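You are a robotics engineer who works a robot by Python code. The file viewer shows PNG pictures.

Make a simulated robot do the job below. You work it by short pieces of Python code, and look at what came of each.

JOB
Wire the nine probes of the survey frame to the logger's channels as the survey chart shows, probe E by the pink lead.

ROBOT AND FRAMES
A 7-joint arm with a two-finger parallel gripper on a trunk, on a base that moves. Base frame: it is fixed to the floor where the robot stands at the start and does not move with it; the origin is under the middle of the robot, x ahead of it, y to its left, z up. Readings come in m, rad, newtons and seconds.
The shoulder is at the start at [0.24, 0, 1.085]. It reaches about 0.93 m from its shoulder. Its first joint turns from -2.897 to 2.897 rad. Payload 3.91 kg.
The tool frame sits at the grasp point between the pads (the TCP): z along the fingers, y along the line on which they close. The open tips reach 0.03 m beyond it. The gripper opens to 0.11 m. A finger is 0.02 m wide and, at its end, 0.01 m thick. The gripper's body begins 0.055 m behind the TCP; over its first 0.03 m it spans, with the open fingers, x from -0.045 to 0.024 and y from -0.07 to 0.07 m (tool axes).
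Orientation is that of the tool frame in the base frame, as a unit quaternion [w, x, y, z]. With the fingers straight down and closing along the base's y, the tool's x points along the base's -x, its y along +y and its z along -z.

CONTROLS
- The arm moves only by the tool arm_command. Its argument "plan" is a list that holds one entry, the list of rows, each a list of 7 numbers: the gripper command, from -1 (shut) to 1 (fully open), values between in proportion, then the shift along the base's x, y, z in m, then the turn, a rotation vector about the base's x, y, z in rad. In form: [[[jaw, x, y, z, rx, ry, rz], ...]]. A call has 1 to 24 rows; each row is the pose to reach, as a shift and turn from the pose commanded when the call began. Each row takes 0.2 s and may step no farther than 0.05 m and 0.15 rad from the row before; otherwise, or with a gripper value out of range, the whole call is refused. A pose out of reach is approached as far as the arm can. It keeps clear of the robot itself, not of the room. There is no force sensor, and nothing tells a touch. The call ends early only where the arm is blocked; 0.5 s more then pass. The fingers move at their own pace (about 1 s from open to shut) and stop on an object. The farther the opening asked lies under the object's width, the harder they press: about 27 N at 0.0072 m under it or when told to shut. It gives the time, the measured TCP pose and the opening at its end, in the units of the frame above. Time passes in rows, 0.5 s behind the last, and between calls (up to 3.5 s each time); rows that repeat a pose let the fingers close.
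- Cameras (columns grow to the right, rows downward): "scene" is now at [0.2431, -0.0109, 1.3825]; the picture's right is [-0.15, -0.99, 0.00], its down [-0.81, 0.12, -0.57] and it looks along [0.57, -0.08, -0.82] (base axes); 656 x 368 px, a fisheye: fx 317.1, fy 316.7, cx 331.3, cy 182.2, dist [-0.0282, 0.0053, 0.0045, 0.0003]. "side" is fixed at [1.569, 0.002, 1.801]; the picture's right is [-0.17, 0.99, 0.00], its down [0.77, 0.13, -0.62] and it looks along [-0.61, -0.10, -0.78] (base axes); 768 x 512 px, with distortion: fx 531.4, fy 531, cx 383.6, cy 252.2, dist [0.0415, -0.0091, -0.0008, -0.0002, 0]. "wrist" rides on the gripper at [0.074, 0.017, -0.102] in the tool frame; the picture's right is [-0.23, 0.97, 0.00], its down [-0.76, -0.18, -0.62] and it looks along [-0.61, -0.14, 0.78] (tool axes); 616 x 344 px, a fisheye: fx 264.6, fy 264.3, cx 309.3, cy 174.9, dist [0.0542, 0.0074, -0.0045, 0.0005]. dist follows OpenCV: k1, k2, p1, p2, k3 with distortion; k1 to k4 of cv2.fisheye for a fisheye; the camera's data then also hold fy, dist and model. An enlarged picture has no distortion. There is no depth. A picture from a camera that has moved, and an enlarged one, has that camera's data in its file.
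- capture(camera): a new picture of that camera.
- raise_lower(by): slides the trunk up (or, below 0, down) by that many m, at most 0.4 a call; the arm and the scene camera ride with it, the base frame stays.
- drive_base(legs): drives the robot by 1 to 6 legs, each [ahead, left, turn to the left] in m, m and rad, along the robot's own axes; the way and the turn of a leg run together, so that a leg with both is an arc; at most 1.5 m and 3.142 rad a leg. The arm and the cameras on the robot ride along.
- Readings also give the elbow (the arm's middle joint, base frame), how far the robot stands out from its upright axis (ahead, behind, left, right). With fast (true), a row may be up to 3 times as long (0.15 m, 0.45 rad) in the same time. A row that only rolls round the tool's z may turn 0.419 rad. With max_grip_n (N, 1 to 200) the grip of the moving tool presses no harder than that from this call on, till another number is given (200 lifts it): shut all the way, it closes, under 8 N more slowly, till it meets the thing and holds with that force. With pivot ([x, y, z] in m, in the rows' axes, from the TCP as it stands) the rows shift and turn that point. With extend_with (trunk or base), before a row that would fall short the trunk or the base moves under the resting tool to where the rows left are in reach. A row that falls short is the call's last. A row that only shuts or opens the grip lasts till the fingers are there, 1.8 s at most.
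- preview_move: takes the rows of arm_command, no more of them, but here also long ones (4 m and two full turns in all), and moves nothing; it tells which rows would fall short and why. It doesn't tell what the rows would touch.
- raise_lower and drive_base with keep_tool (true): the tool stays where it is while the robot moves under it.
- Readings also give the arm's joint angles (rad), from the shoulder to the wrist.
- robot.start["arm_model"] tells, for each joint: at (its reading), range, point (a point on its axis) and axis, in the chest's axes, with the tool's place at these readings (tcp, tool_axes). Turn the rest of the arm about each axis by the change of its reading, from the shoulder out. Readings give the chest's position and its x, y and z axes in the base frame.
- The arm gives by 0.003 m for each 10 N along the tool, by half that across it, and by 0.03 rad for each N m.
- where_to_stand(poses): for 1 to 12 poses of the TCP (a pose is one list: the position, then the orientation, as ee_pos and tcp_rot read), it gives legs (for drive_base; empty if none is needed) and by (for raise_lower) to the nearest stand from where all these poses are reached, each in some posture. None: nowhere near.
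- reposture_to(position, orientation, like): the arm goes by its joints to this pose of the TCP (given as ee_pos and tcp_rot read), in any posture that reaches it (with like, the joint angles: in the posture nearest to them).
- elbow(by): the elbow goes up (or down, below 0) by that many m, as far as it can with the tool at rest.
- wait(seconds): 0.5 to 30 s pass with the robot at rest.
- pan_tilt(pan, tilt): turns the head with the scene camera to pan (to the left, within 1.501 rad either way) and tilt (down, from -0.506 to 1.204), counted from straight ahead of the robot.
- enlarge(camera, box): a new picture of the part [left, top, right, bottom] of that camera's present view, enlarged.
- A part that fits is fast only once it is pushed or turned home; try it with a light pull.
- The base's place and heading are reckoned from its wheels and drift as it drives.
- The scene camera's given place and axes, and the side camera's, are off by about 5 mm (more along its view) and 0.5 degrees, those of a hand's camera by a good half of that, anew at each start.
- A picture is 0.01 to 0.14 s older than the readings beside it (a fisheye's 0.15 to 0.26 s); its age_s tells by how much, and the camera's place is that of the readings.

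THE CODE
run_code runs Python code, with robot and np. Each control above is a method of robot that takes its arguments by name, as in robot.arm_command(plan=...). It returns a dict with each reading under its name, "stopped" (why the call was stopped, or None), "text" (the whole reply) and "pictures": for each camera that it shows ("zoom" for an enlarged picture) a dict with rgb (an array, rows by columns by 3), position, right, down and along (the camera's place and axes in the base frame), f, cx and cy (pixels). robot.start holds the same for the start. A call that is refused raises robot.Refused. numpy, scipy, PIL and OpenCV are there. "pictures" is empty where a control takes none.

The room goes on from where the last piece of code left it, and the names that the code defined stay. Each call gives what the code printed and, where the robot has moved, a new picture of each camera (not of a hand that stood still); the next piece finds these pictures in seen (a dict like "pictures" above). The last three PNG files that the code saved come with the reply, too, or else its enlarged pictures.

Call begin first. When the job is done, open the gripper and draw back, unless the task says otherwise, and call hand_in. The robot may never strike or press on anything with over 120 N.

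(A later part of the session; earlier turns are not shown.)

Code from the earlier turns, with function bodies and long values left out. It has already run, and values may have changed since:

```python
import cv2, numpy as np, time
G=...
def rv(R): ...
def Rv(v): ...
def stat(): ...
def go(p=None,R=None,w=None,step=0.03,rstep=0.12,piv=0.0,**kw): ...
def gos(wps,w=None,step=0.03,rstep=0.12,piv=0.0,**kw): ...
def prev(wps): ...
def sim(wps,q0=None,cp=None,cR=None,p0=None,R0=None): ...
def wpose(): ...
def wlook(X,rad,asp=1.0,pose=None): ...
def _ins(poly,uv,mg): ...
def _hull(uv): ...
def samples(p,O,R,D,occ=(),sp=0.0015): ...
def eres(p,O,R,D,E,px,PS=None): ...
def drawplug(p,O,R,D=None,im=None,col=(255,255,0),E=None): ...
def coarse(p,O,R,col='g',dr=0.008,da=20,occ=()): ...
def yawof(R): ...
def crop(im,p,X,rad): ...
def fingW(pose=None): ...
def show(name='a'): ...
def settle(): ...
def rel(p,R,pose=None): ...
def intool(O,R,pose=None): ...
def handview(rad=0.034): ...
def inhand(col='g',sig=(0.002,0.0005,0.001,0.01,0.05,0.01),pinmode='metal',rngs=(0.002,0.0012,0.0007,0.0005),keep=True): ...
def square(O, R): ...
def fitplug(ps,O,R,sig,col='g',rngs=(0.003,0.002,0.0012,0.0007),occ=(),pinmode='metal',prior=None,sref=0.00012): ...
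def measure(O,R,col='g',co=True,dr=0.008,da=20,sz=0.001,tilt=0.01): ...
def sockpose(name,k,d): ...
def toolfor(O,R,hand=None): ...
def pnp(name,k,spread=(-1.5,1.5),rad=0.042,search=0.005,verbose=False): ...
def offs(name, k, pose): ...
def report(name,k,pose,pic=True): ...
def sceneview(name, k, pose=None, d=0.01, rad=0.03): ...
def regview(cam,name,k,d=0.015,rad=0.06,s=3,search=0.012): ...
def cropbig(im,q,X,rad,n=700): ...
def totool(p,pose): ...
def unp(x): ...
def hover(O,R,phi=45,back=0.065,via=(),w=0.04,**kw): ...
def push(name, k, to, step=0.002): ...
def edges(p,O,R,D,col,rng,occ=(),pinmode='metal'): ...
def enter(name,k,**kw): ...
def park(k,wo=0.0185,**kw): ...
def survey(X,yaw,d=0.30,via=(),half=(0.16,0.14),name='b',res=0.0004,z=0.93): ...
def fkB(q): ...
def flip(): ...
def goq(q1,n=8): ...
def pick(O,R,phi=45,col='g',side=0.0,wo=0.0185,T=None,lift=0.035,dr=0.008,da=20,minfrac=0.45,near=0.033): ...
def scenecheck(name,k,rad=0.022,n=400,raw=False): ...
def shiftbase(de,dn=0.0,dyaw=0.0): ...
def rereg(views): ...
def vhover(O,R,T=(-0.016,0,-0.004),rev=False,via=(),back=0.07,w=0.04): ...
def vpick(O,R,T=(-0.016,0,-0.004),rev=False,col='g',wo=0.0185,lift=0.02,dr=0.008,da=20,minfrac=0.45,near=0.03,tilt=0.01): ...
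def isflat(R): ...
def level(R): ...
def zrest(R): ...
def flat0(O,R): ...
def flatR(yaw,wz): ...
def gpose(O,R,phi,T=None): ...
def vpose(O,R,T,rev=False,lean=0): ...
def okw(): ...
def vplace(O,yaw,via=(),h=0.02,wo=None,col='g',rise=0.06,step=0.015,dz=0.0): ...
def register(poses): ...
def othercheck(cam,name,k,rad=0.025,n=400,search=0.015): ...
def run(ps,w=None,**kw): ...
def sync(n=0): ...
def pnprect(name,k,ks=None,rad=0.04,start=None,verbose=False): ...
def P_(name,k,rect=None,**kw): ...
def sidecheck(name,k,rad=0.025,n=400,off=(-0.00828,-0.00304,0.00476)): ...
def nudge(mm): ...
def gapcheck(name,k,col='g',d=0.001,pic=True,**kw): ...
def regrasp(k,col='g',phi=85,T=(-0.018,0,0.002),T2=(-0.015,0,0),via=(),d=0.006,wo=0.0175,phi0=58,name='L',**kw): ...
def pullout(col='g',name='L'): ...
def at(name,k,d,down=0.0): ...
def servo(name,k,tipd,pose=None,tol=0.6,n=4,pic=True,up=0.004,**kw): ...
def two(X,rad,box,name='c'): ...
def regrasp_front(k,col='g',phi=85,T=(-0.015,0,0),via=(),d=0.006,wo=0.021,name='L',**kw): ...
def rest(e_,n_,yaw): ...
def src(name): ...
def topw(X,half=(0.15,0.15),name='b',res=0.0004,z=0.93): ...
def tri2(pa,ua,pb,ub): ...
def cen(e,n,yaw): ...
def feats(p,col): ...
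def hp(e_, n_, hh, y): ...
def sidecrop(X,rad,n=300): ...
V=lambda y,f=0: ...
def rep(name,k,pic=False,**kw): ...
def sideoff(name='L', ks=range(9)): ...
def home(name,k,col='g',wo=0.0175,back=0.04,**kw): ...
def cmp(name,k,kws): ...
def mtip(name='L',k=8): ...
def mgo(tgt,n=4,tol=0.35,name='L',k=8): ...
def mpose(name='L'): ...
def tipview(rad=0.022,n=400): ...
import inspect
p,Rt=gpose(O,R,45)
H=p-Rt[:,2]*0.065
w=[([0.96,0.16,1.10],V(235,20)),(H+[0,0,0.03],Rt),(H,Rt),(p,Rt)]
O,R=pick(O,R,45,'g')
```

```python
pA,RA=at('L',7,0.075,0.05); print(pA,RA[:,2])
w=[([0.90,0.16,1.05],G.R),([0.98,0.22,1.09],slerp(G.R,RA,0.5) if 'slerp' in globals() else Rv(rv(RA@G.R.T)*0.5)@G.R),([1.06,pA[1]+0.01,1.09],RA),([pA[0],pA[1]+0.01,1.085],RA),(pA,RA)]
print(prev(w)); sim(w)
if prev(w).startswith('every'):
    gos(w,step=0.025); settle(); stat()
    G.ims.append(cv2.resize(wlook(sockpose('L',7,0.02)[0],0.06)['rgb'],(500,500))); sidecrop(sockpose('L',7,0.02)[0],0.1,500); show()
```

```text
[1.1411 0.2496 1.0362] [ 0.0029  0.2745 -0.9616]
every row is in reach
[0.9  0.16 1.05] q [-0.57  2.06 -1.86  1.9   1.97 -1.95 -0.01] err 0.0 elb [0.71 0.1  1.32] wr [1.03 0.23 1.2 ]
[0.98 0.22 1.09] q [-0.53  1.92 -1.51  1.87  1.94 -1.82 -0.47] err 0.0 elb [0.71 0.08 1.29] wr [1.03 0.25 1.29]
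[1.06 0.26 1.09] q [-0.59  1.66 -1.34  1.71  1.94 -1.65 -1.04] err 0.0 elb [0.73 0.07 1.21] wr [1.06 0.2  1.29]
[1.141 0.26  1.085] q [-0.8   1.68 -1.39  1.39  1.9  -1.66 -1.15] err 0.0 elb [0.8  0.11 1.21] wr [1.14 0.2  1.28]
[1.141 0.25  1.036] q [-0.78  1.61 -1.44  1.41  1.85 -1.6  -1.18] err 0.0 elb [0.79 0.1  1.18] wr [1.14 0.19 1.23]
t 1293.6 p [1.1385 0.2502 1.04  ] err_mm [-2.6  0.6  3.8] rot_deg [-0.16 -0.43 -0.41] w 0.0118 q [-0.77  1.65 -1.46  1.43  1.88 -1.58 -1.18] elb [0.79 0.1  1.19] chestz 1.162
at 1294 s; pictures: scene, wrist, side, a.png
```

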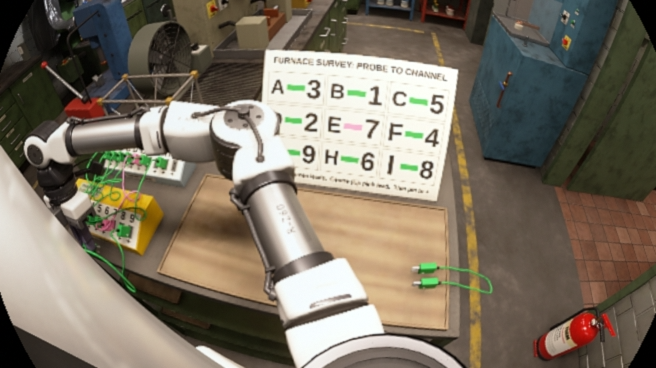

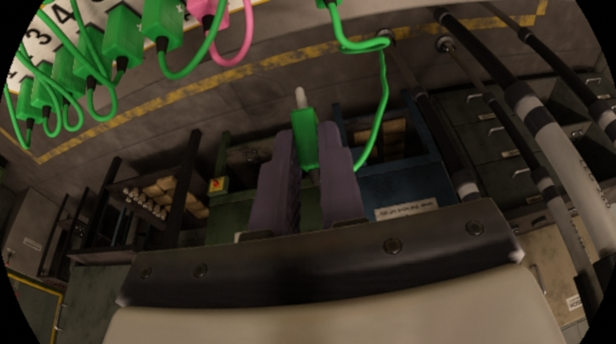

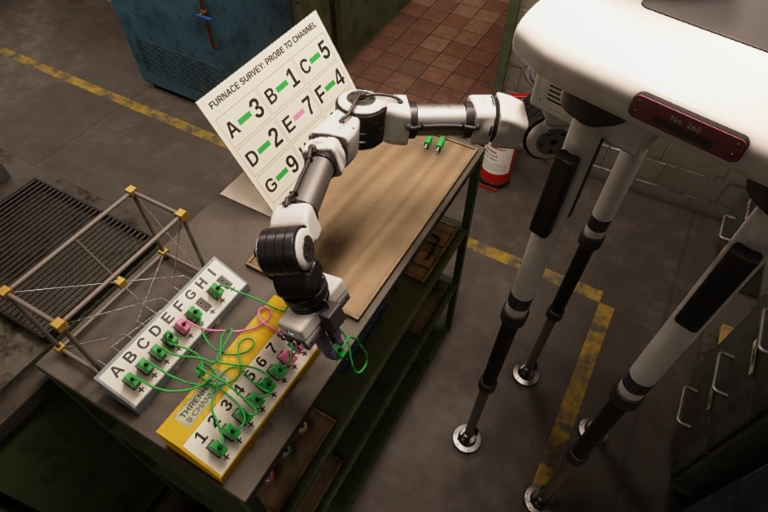

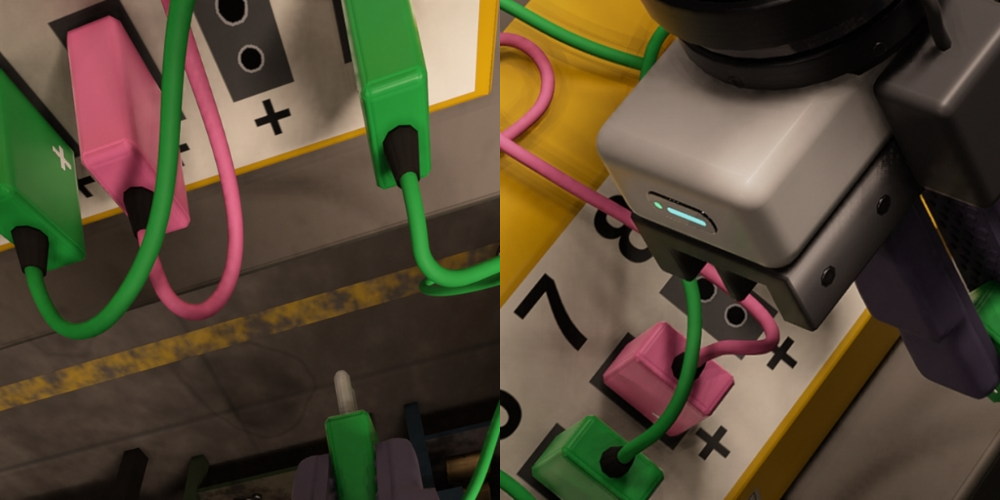

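```python
def sh(pr,de): return (pr[0]+[de,0,0],pr[1])
gos([sh(at('L',7,0.045,0.05),-0.003),sh(at('L',7,0.028,0.04),-0.003),sh(at('L',7,0.027,0.02),-0.003)],step=0.012); settle()
G.ims.append(cv2.resize(wlook(sockpose('L',7,0.02)[0],0.05)['rgb'],(500,500)))
gos([sh(at('L',7,0.025,0.004),-0.001)],step=0.008); settle(); stat()
G.ims.append(cv2.resize(wlook(sockpose('L',7,0.01)[0],0.05)['rgb'],(500,500)))
show()
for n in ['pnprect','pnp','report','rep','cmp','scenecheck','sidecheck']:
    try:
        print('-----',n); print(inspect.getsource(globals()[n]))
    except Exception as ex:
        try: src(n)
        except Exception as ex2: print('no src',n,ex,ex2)
```

```text
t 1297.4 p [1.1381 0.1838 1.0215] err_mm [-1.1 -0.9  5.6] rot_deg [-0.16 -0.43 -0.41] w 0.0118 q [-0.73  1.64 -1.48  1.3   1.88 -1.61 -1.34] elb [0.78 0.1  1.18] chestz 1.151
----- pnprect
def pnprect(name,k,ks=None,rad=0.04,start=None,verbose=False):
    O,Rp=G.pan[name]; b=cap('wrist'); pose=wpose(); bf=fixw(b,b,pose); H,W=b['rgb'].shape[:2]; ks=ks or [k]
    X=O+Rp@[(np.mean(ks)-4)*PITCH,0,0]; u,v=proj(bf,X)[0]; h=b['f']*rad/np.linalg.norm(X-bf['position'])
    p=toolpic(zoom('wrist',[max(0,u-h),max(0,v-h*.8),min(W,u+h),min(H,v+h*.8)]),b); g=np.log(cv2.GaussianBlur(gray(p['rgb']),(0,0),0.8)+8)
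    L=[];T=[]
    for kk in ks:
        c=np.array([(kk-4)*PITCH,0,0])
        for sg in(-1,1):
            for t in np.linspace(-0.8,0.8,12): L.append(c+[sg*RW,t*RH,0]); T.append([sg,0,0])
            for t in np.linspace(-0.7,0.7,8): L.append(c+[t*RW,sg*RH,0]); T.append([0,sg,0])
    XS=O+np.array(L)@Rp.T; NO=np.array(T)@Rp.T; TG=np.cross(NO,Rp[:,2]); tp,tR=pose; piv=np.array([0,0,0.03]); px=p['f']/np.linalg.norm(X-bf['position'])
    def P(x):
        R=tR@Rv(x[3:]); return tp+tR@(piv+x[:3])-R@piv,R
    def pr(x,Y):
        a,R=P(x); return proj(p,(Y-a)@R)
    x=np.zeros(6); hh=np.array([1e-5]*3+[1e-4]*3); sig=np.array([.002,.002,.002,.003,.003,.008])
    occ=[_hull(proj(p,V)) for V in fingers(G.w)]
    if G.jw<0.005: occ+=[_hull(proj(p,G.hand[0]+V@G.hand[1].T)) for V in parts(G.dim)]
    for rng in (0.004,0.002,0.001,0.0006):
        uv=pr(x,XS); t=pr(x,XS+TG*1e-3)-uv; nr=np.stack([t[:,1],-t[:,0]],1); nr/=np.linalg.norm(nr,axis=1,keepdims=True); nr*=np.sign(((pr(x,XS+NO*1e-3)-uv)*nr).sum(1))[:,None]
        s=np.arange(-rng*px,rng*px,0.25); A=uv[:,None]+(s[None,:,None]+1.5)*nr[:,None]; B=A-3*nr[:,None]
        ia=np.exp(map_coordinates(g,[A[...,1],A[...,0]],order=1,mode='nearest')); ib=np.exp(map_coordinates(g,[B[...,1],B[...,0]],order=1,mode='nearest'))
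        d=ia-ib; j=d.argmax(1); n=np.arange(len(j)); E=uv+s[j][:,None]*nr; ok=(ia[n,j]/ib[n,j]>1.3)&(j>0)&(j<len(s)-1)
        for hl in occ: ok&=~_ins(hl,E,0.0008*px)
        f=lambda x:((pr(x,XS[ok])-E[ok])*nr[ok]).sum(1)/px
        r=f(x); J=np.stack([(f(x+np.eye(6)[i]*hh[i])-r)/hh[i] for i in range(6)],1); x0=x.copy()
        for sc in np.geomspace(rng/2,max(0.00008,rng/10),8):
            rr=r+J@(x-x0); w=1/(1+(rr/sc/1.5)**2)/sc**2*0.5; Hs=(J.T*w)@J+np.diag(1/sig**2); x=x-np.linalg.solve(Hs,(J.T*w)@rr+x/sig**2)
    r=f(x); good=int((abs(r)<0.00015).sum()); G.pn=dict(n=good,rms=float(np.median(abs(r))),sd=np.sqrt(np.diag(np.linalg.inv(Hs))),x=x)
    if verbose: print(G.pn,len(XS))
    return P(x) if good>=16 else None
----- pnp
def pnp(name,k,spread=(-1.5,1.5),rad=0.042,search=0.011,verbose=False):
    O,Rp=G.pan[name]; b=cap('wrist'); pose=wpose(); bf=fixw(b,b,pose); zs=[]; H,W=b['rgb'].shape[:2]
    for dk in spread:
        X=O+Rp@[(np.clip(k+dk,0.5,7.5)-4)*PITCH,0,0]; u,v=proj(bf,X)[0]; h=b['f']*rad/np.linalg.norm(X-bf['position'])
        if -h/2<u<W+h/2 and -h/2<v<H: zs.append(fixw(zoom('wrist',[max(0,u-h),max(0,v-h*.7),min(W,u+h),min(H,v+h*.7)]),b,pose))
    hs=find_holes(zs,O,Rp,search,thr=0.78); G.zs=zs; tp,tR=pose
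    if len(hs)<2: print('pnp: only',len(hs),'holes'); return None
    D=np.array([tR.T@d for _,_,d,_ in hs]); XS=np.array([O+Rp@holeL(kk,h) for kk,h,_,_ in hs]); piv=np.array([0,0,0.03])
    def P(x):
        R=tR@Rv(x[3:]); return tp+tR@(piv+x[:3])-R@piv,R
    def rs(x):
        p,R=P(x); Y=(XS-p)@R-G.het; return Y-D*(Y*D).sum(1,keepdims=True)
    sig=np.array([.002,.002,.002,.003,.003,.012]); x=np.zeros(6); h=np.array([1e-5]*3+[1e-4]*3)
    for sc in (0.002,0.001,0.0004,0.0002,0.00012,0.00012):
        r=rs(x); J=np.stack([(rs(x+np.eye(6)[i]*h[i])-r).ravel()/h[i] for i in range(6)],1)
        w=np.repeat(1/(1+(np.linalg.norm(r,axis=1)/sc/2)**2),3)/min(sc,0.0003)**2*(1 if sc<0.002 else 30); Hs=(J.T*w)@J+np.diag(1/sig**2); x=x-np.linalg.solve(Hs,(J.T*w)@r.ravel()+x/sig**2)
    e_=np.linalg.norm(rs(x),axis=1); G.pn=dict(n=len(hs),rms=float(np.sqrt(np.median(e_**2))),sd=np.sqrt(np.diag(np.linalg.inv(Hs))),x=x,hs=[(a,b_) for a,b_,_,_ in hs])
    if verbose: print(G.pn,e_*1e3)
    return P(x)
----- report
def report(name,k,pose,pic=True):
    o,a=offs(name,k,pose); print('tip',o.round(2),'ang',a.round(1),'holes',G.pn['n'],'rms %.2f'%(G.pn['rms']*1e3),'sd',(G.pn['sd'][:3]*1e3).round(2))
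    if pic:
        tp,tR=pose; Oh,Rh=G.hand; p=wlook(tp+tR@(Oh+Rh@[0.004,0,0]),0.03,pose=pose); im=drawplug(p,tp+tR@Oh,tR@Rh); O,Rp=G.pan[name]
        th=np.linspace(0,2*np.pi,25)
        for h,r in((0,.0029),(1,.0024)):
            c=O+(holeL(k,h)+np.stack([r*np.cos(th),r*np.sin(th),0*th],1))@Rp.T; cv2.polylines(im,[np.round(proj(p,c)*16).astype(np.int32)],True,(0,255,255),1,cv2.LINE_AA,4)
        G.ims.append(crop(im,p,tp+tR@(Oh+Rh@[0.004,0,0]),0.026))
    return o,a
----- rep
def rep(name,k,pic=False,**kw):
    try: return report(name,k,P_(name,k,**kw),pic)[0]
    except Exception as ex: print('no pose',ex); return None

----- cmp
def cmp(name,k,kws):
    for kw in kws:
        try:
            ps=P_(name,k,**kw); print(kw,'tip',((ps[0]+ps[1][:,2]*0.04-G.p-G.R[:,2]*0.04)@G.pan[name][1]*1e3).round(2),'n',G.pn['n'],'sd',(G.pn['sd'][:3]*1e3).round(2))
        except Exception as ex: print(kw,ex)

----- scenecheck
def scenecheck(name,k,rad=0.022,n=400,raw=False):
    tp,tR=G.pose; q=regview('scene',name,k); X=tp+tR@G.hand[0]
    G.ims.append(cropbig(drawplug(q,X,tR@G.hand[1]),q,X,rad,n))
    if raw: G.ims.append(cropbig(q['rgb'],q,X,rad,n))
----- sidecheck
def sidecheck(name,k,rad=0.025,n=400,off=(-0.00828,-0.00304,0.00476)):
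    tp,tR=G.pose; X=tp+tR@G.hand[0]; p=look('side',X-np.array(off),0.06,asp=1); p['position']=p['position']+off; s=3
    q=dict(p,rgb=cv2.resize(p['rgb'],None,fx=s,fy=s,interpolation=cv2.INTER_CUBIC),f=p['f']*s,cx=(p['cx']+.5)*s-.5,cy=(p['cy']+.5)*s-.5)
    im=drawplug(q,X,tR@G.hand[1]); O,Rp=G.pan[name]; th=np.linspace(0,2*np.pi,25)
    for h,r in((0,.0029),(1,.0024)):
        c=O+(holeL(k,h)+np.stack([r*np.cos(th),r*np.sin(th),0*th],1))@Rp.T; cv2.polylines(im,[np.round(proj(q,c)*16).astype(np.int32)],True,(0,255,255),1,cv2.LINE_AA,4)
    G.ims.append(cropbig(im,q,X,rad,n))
at 1297 s; pictures: scene, wrist, side, a.png
```

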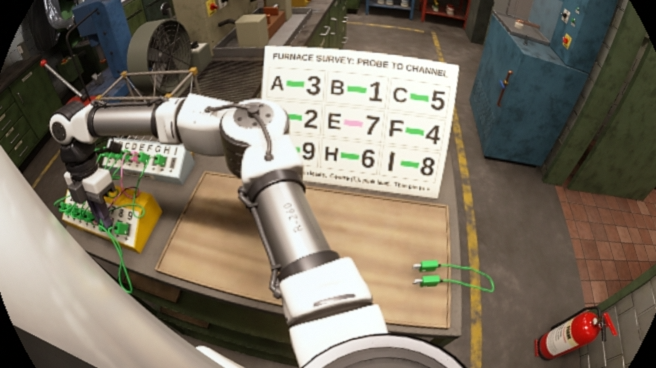

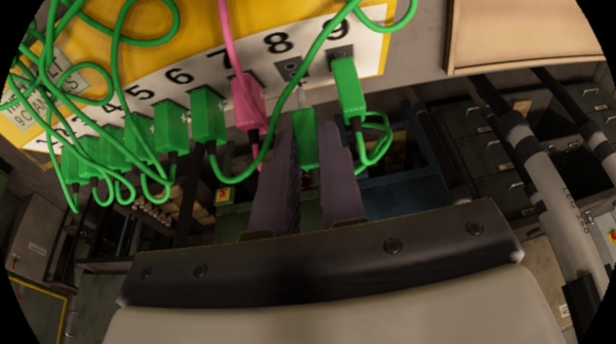

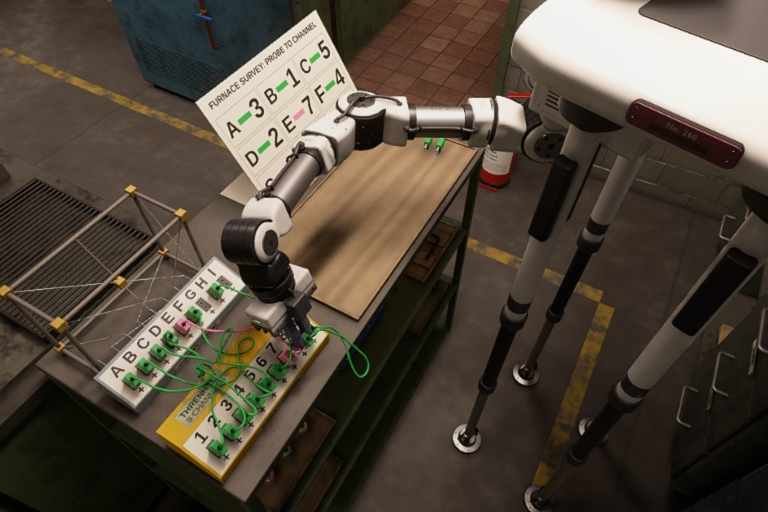

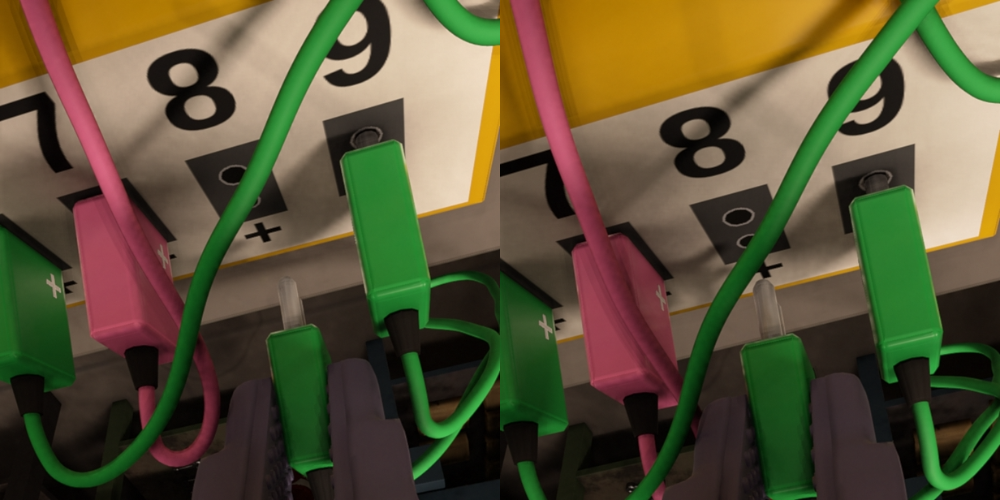

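```python
cmp('L',7,[dict(rect=[6,7,8]),dict(rect=[7,8]),dict(rect=[7]),dict(spread=(0,))])
inhand('g',sig=(0.0005,0.00015,0.0005,0.005,0.008,0.005))
servo('L',7,0.003,None,rect=[6,7,8],up=0.003); stat()
G.ims.append(cv2.resize(wlook(sockpose('L',7,0.01)[0],0.04)['rgb'],(400,400))); show()
```

```text
{'rect': [6, 7, 8]} tip [1.02 1.22 4.59] n 77 sd [0.05 0.06 0.14]
{'rect': [7, 8]} tip [1.07 1.11 4.57] n 55 sd [0.06 0.08 0.16]
{'rect': [7]} tip [0.75 0.06 3.88] n 29 sd [0.1  0.17 0.45]
pnp: only 0 holes
pnp: only 0 holes
{'spread': (0,)} no holes
in hand [10.1216  0.0171 41.3492] phi 44.2 d [-0.03 -0.03 -0.08  0.17  0.12 -0.11] sd [0.17 0.08 0.39 0.25 0.44 0.23] good 17 / 32 w 0.0118
tip [ 1.93 -0.49  3.62] ang [ 0.  -0.1 -0.8] holes 74 rms 0.08 sd [0.05 0.05 0.13]
tip [0.09 0.06 2.99] ang [-0.  -0.1 -0.8] holes 67 rms 0.07 sd [0.05 0.05 0.13]
tip [0.09 0.06 2.99] ang [-0.  -0.1 -0.8] holes 67 rms 0.07 sd [0.05 0.05 0.13]
t 1300.2 p [1.1403 0.1751 1.013 ] err_mm [-1.5 -1.3  6.4] rot_deg [-0.16 -0.43 -0.41] w 0.0118 q [-0.73  1.62 -1.49  1.28  1.87 -1.61 -1.36] elb [0.78 0.1  1.18] chestz 1.151
at 1300 s; pictures: scene, wrist, side, a.png
```

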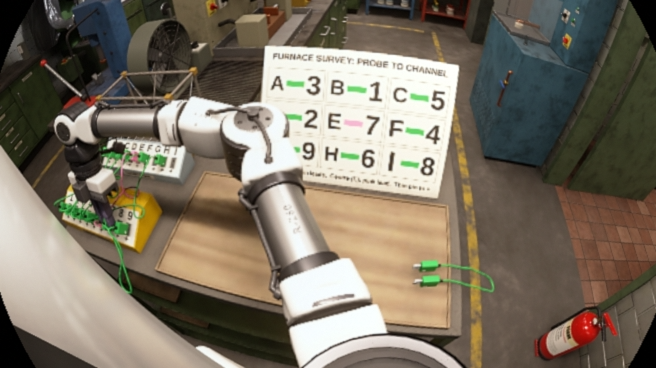

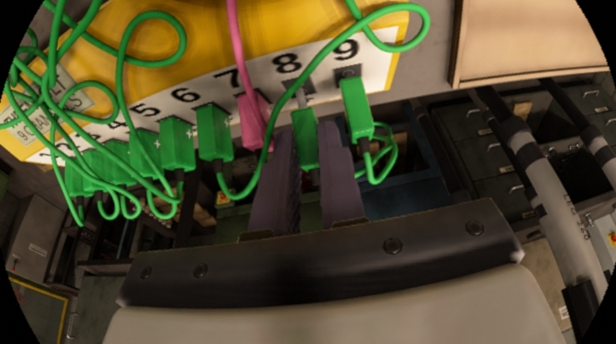

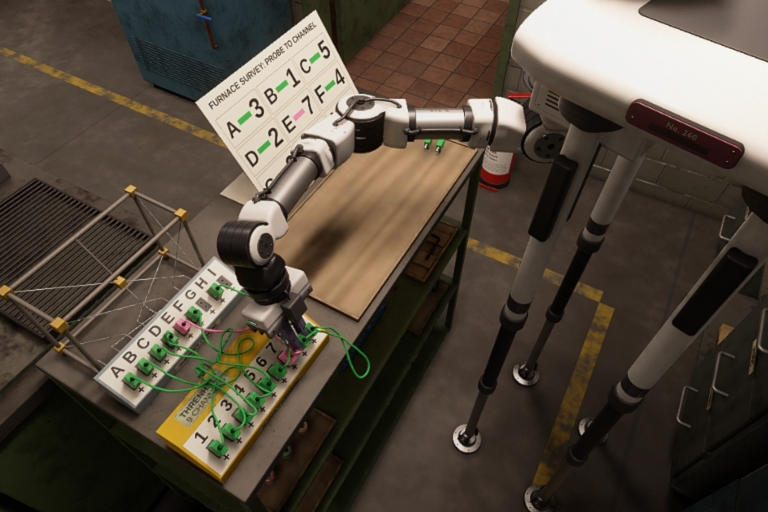

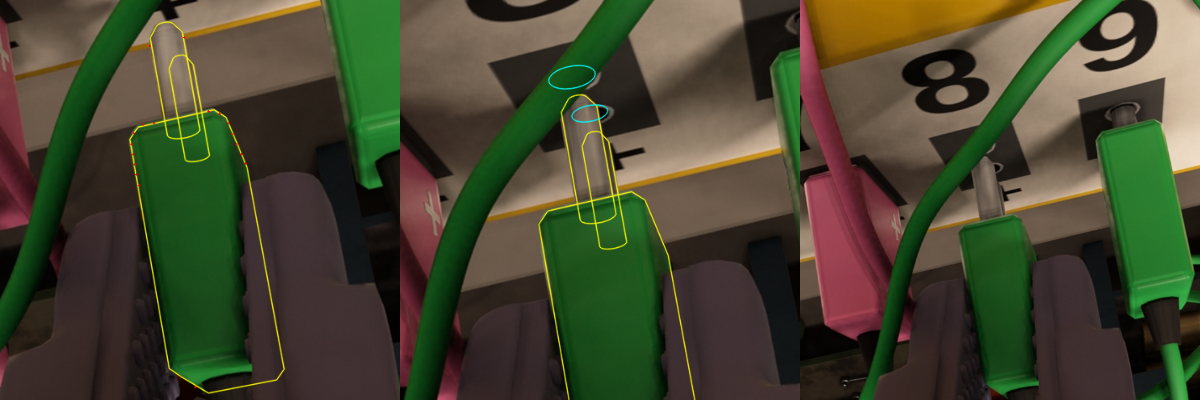

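```python
home('L',7,'g',wo=0.0168,rect=[6,7,8]); show()
```

```text
cmd 5.5 tip [ 0.03 -0.53 -4.26] ang [-0.1 -0.1 -0.6] holes 67 rms 0.06 sd [0.06 0.04 0.13]
cmd 19.5 arm 0.00 tip [  0.01   4.42 -14.95] ang [-0.2  0.3 -0.1] holes 32 rms 0.06 sd [0.12 0.04 0.2 ]
cmd 21.5 arm 0.03 no pose no holes
t 1305.3 p [1.1405 0.1661 0.9966] err_mm [-1.1  2.  11.2] rot_deg [ 0.25 -0.49 -0.09] w 0.0118 q [-0.73  1.62 -1.51  1.25  1.87 -1.59 -1.4 ] elb [0.78 0.09 1.16] chestz 1.149
pull: arm 0.16 tip [  0.07  -0.61 -15.03] ang [ 0.  -0.3 -0.6] holes 57 rms 0.05 sd [0.08 0.03 0.14]
L 7 gap 0.55 mm sd 0.14 good 38 / 67
at 1310 s; pictures: scene, wrist, side, a.png
```

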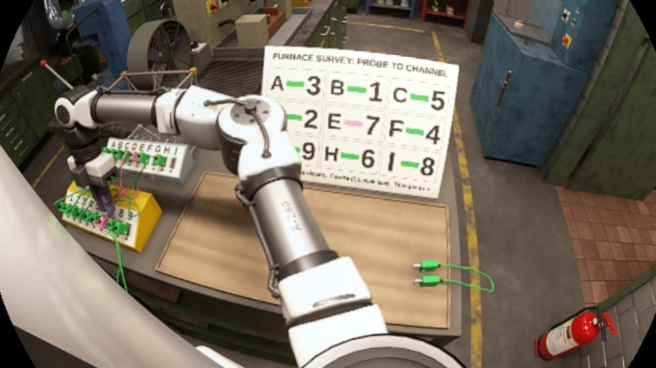

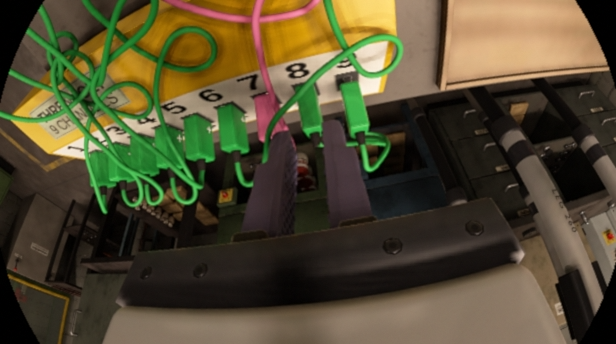

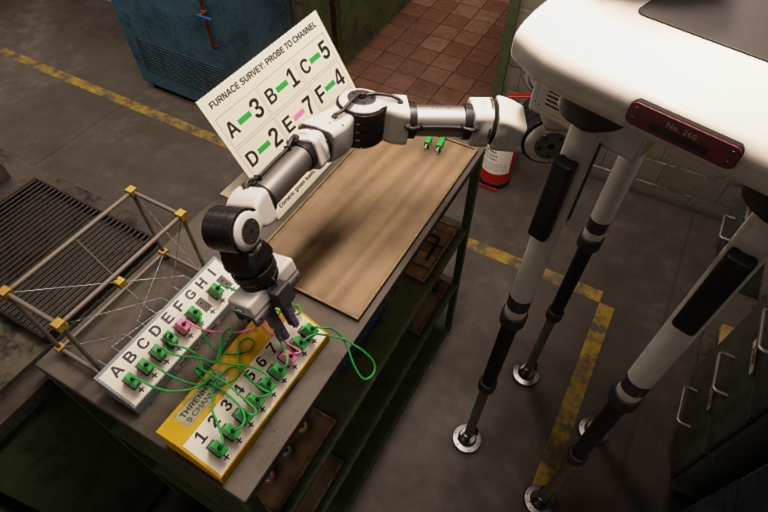

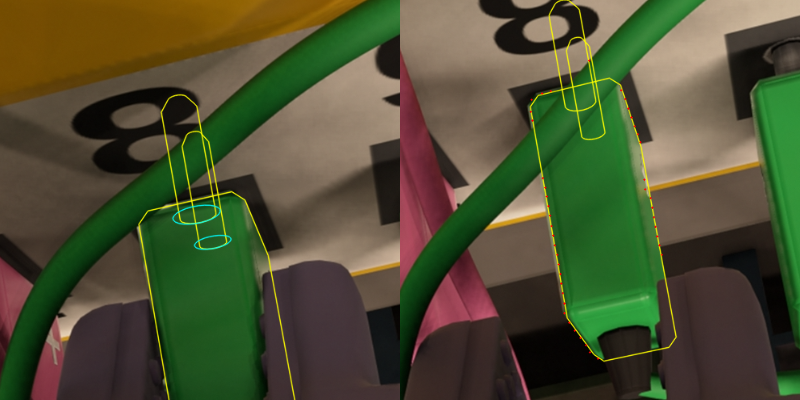

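```python
go(G.p-G.R[:,2]*0.03); 
O,R=sockpose('L',8,0.006); p,Rt=gpose(O,R,58,(-0.018,0,0.002))
gos([(p-Rt[:,2]*0.075,Rt),(p-Rt[:,2]*0.045,Rt)],w=0.018); settle(); stat()
print(gapcheck('L',8,'g',0.006,rect=[6,7,8])); print(gapcheck('L',7,'g',0.001,rect=[6,7,8]))
G.ims.append(cv2.resize(wlook(sockpose('L',8,0.03)[0],0.05)['rgb'],(400,400))); show()
```

```text
t 1312.3 p [1.109  0.1768 1.0584] err_mm [-1.  -1.6  7.9] rot_deg [-0.42 -0.55 -0.34] w 0.018 q [-0.67  1.78 -1.51  1.48  1.79 -1.63 -1.23] elb [0.75 0.09 1.23] chestz 1.154
L 8 gap 5.93 mm sd 0.17 good 45 / 75
0.005933288308201432
L 7 gap -0.21 mm sd 0.17 good 56 / 75
-0.00020905766144251655
at 1312 s; pictures: scene, wrist, side, a.png
```

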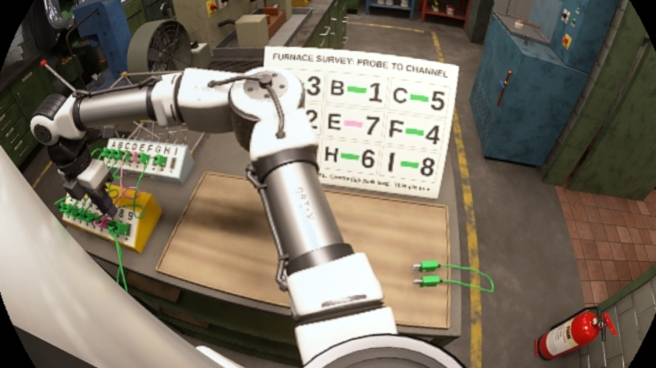

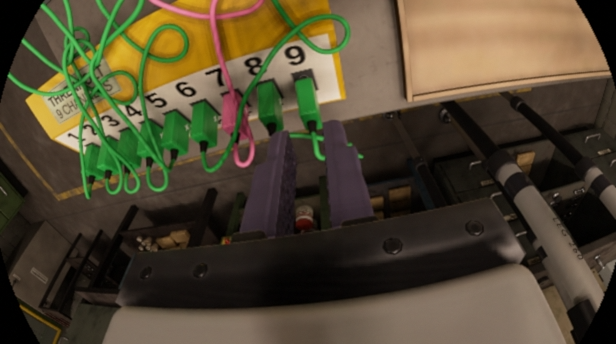

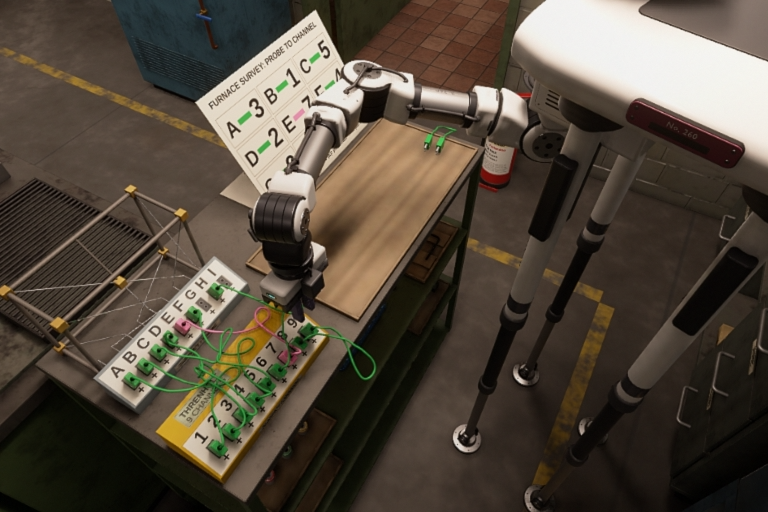

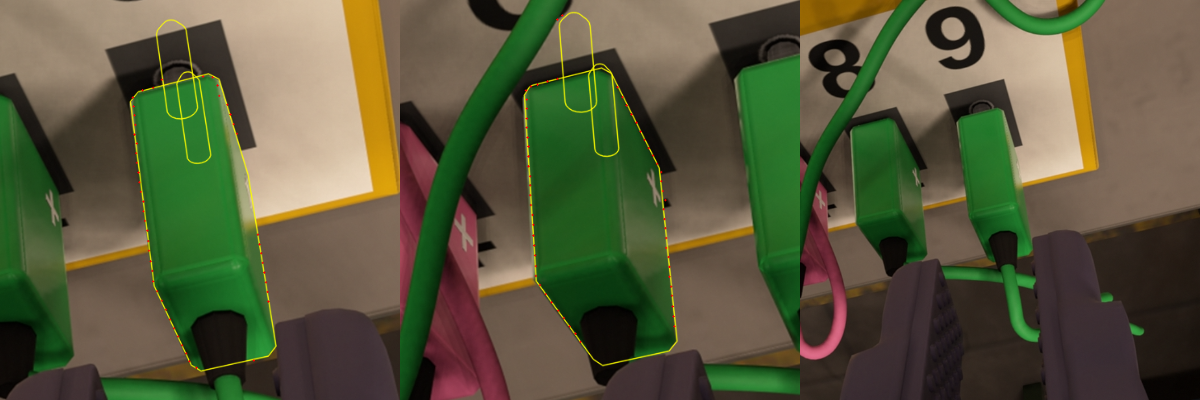

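```python
regrasp(8,'g',wo=0.018,rect=[6,7,8]); G.ims.append(cv2.resize(wlook(sockpose('L',8,0.03)[0],0.05)['rgb'],(400,400))); show()
```

```text
L 8 gap 5.96 mm sd 0.16 good 44 / 75
near [0.04 0.67 1.04]
around [-0.84  0.49  1.13]
turned [ 2.32 -1.11 -0.99]
t 1320.5 p [1.1118 0.1913 1.0004] err_mm [-0.2 -0.1  5.2] rot_deg [-0.31 -0.35 -0.17] w 0.012 q [-0.8   1.85 -1.74  1.65  1.48 -1.63 -0.98] elb [0.8  0.12 1.24] chestz 1.152
hand [-0.9272  0.     45.9365] 0.6671233580732377
at 1320 s; pictures: scene, wrist, side, a.png
```

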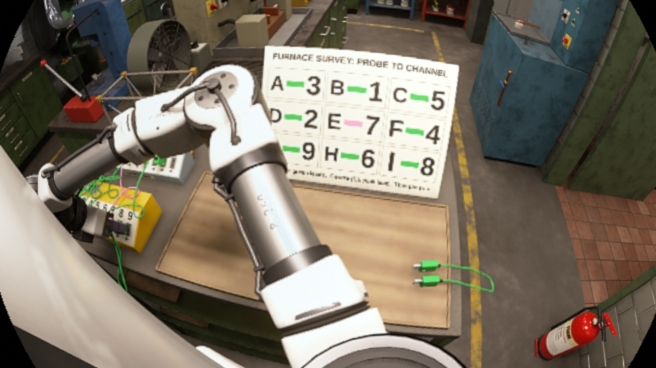

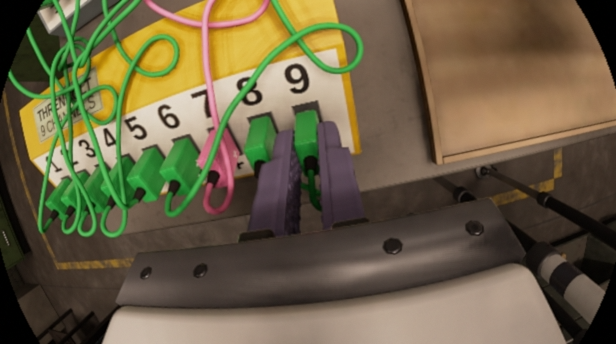

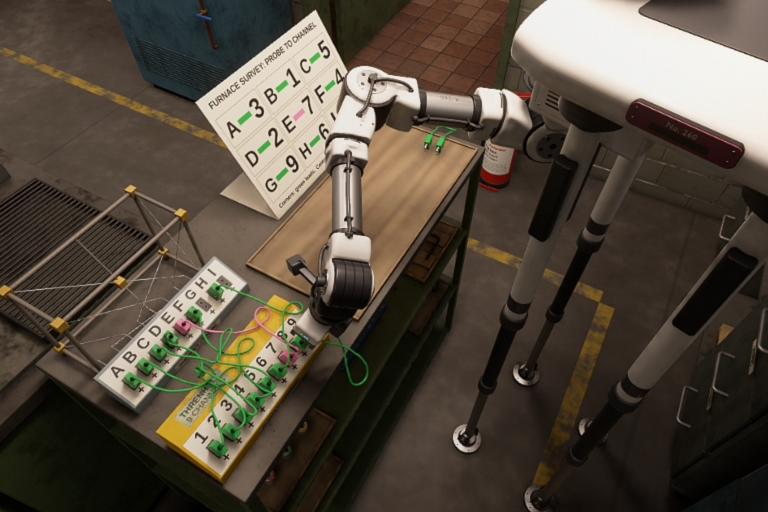

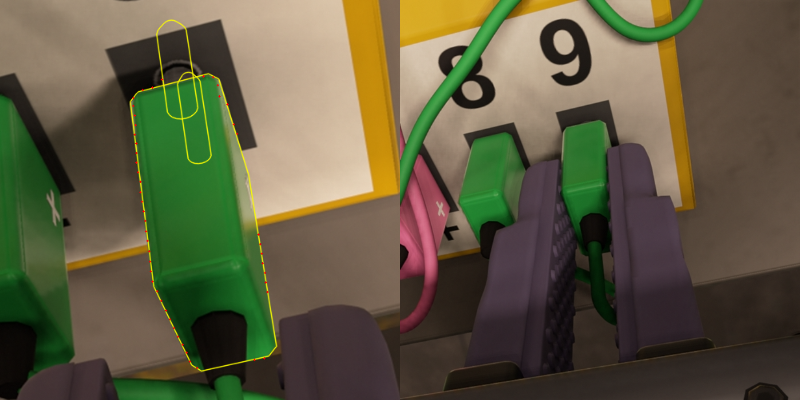

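```python
pullout('g')
pF,RF=at('F',8,0.06); print(pF,RF[:,2],G.R[:,2])
Rm=Rv(rv(RF@G.R.T)*0.5)@G.R
w=[([1.125,0.23,1.09],G.R),([1.17,0.20,1.16],Rm),([1.165,0.11,1.16],RF),([1.12,0.05,1.11],RF),(pF,RF),at('F',8,0.03)]
print(prev(w)); sim(w)
if prev(w).startswith('every'):
    gos(w[:3],step=0.02); settle(); sidecrop([1.14,0.12,1.02],0.2,400)
show()
```

```text
t 1323.0 p [1.111  0.2049 1.0253] err_mm [-1.2 -0.5  5.9] rot_deg [-0.31 -0.35 -0.17] w 0.0119 q [-0.81  1.89 -1.71  1.66  1.52 -1.66 -0.97] elb [0.79 0.13 1.26] chestz 1.15
in hand [-1.2098  0.1139 45.9788] phi 85.1 d [ 0.02 -0.09 -0.24 -0.01  0.17 -0.08] sd [0.32 0.09 0.19 0.27 0.38 0.22] good 15 / 26 w 0.0119
[1.0927 0.0144 1.0475] [ 0.0012 -0.4249 -0.9052] [-0.015  -0.4185 -0.9081]
every row is in reach
[1.125 0.23  1.09 ] q [-0.88  1.96 -1.64  1.56  1.61 -1.75 -1.01] err 0.0 elb [0.81 0.15 1.28] wr [1.13 0.32 1.28]
[1.17 0.2  1.16] q [-0.99  2.01 -1.63  1.25  1.6  -1.82 -1.24] err 0.0 elb [0.83 0.18 1.3 ] wr [1.17 0.29 1.35]
[1.165 0.11  1.16 ] q [-0.9   1.99 -1.65  1.15  1.55 -1.75 -1.42] err 0.0 elb [0.81 0.15 1.29] wr [1.16 0.2  1.35]
[1.12 0.05 1.11] q [-0.7   1.95 -1.66  1.32  1.52 -1.65 -1.42] err 0.0 elb [0.76 0.11 1.28] wr [1.12 0.14 1.3 ]
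[1.093 0.014 1.047] q [-0.6   1.88 -1.71  1.42  1.46 -1.55 -1.41] err 0.0 elb [0.73 0.09 1.25] wr [1.09 0.1  1.23]
[ 1.093 -0.001  1.022] q [-0.6   1.84 -1.75  1.39  1.43 -1.51 -1.42] err 0.0 elb [0.73 0.08 1.24] wr [1.09 0.09 1.21]
at 1327 s; pictures: scene, wrist, side, a.png
```

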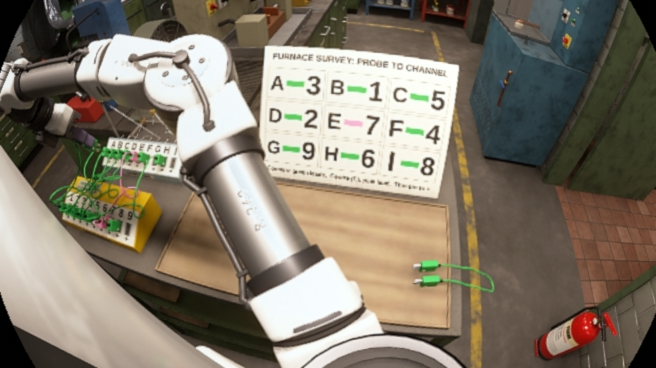

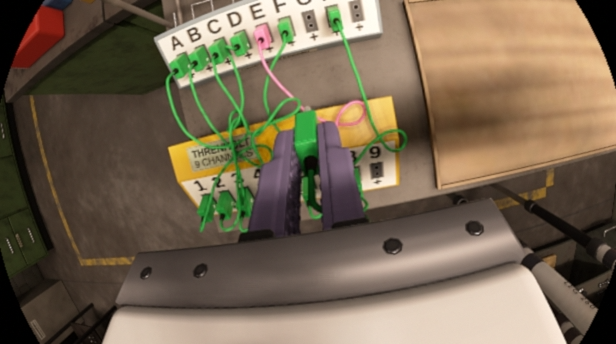

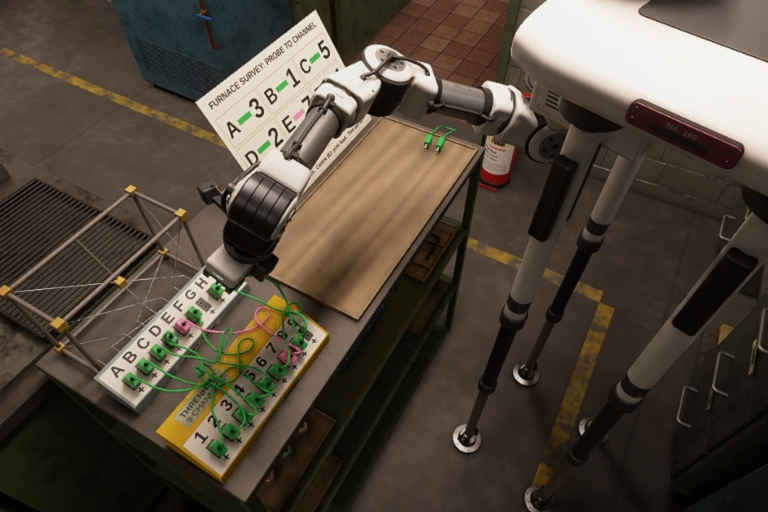

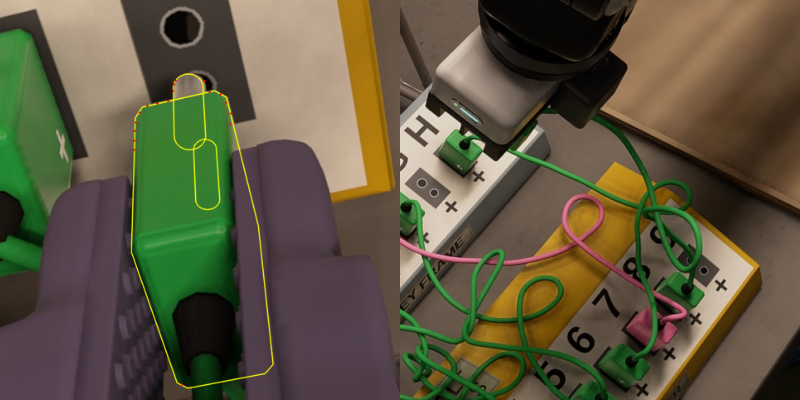

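```python
gos(w[3:],step=0.015); settle(); stat()
inhand('g',sig=(0.0005,0.00015,0.0003,0.005,0.008,0.005))
cmp('F',8,[dict(rect=[6,7,8]),dict(rect=[7,8]),dict(rect=[8]),dict(spread=(0,)),dict(spread=(-1.5,0))])
rep('F',8,True,rect=[6,7,8]); sidecrop([1.14,0.08,1.0],0.2,400); show()
```

```text
t 1331.1 p [ 1.0918 -0.0001  1.0267] err_mm [-0.9  0.5  5.2] rot_deg [-0.23 -0.49  0.01] w 0.0119 q [-0.59  1.84 -1.74  1.41  1.42 -1.51 -1.42] elb [0.73 0.08 1.24] chestz 1.15
in hand [-1.3535  0.0835 46.172 ] phi 85.3 d [ 0.18  0.03 -0.09 -0.06  0.24 -0.  ] sd [0.29 0.09 0.18 0.27 0.42 0.25] good 14 / 27 w 0.0119
{'rect': [6, 7, 8]} tip [0.75 1.27 4.45] n 86 sd [0.13 0.1  0.21]
{'rect': [7, 8]} tip [0.66 1.31 4.23] n 50 sd [0.16 0.14 0.26]
{'rect': [8]} tip [0.45 0.73 2.7 ] n 29 sd [0.19 0.15 0.46]
pnp: only 1 holes
{'spread': (0,)} tip [0.65 1.78 4.46] n 3 sd [0.28 0.2  0.51]
{'spread': (-1.5, 0)} tip [0.65 1.78 4.46] n 3 sd [0.28 0.2  0.51]
tip [ 0.56  1.17 19.23] ang [ 0.1  0.4 -0.3] holes 86 rms 0.03 sd [0.13 0.1  0.21]
at 1331 s; pictures: scene, wrist, side, a.png
```

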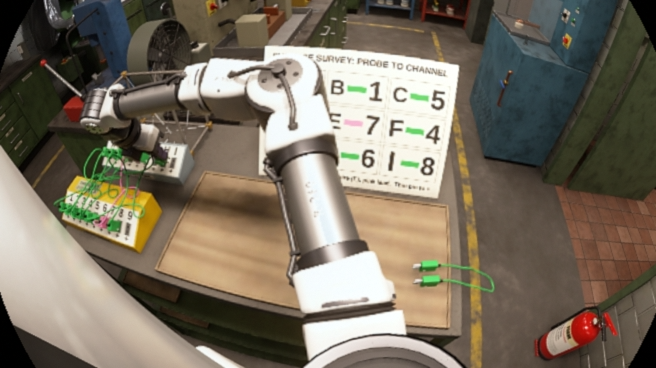

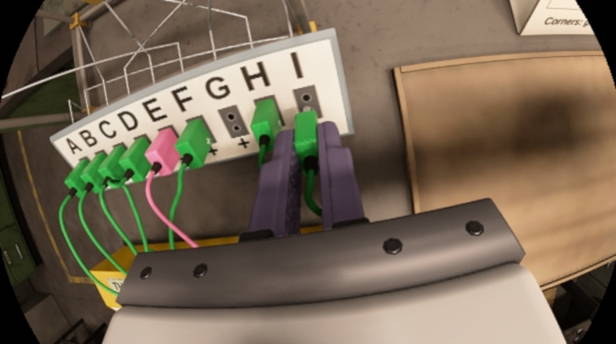

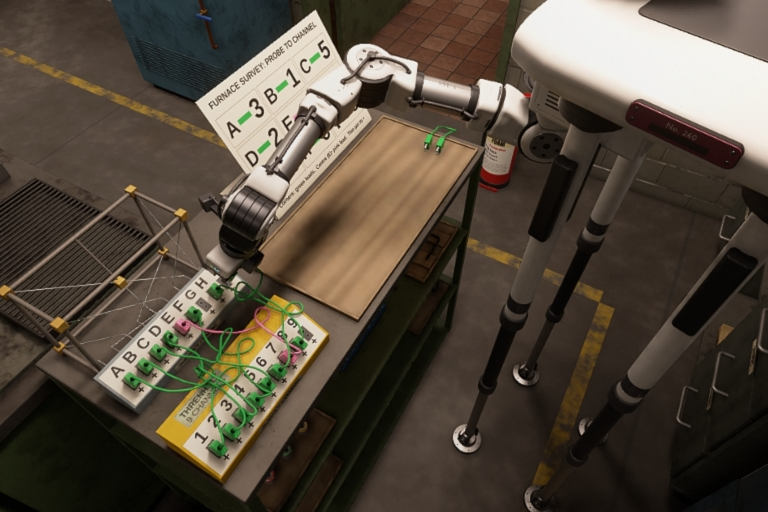

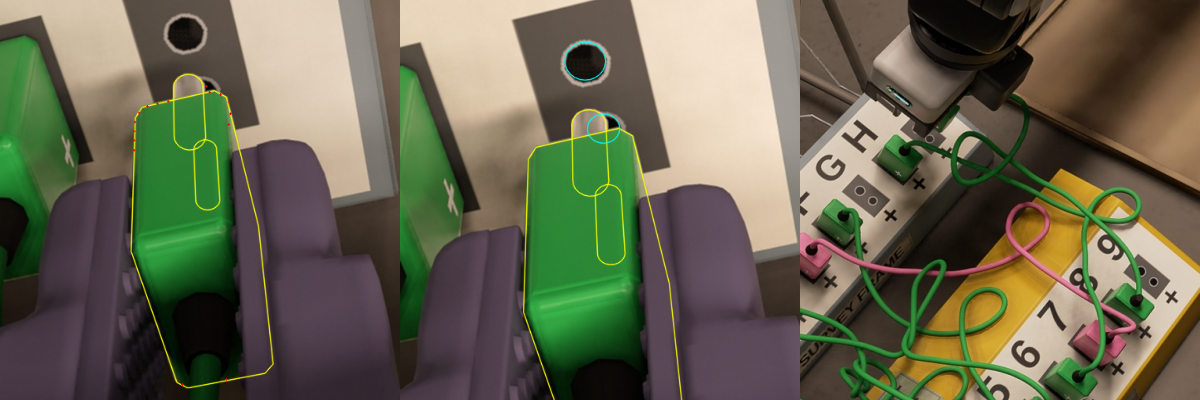

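```python
servo('F',8,0.003,None,rect=[6,7,8],up=0.003); stat()
o,a=offs('F',8,G.pose)
if np.hypot(o[0],o[1])<0.7:
    home('F',8,'g',wo=0.0172,rect=[6,7,8])
show()
```

```text
tip [1.54 1.09 4.11] ang [ 0.1  0.3 -0.3] holes 79 rms 0.03 sd [0.11 0.07 0.22]
tip [-0.48 -0.19  2.23] ang [ 0.1  0.3 -0.3] holes 79 rms 0.03 sd [0.11 0.06 0.21]
tip [-0.48 -0.19  2.23] ang [ 0.1  0.3 -0.3] holes 79 rms 0.03 sd [0.11 0.06 0.21]
t 1334.0 p [ 1.0922 -0.0077  1.0114] err_mm [-1.8  0.3  5.7] rot_deg [-0.23 -0.49  0.01] w 0.0119 q [-0.59  1.81 -1.75  1.39  1.4  -1.49 -1.42] elb [0.73 0.08 1.23] chestz 1.15
cmd 5.5 tip [ 0.01 -0.12 -4.65] ang [ 0.1  0.4 -0.3] holes 73 rms 0.03 sd [0.1  0.05 0.22]
cmd 19.5 arm 0.00 tip [ -0.03  -0.11 -14.36] ang [-0.1  0.4 -0.2] holes 64 rms 0.03 sd [0.11 0.05 0.24]
cmd 21.5 arm 0.08 tip [  0.02  -0.05 -14.95] ang [ 0.   0.4 -0.2] holes 63 rms 0.04 sd [0.11 0.05 0.24]
t 1338.6 p [ 1.0925 -0.016   0.9963] err_mm [-1.5  3.9 11.1] rot_deg [-0.15 -0.37  0.08] w 0.0119 q [-0.59  1.78 -1.76  1.37  1.38 -1.47 -1.44] elb [0.73 0.08 1.22] chestz 1.151
pull: arm 0.09 tip [ -0.03  -0.09 -15.07] ang [-0.   0.3 -0.2] holes 63 rms 0.03 sd [0.11 0.05 0.24]
F 8 gap -0.66 mm sd 0.32 good 35 / 64
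at 1343 s; pictures: scene, wrist, side, a.png
```

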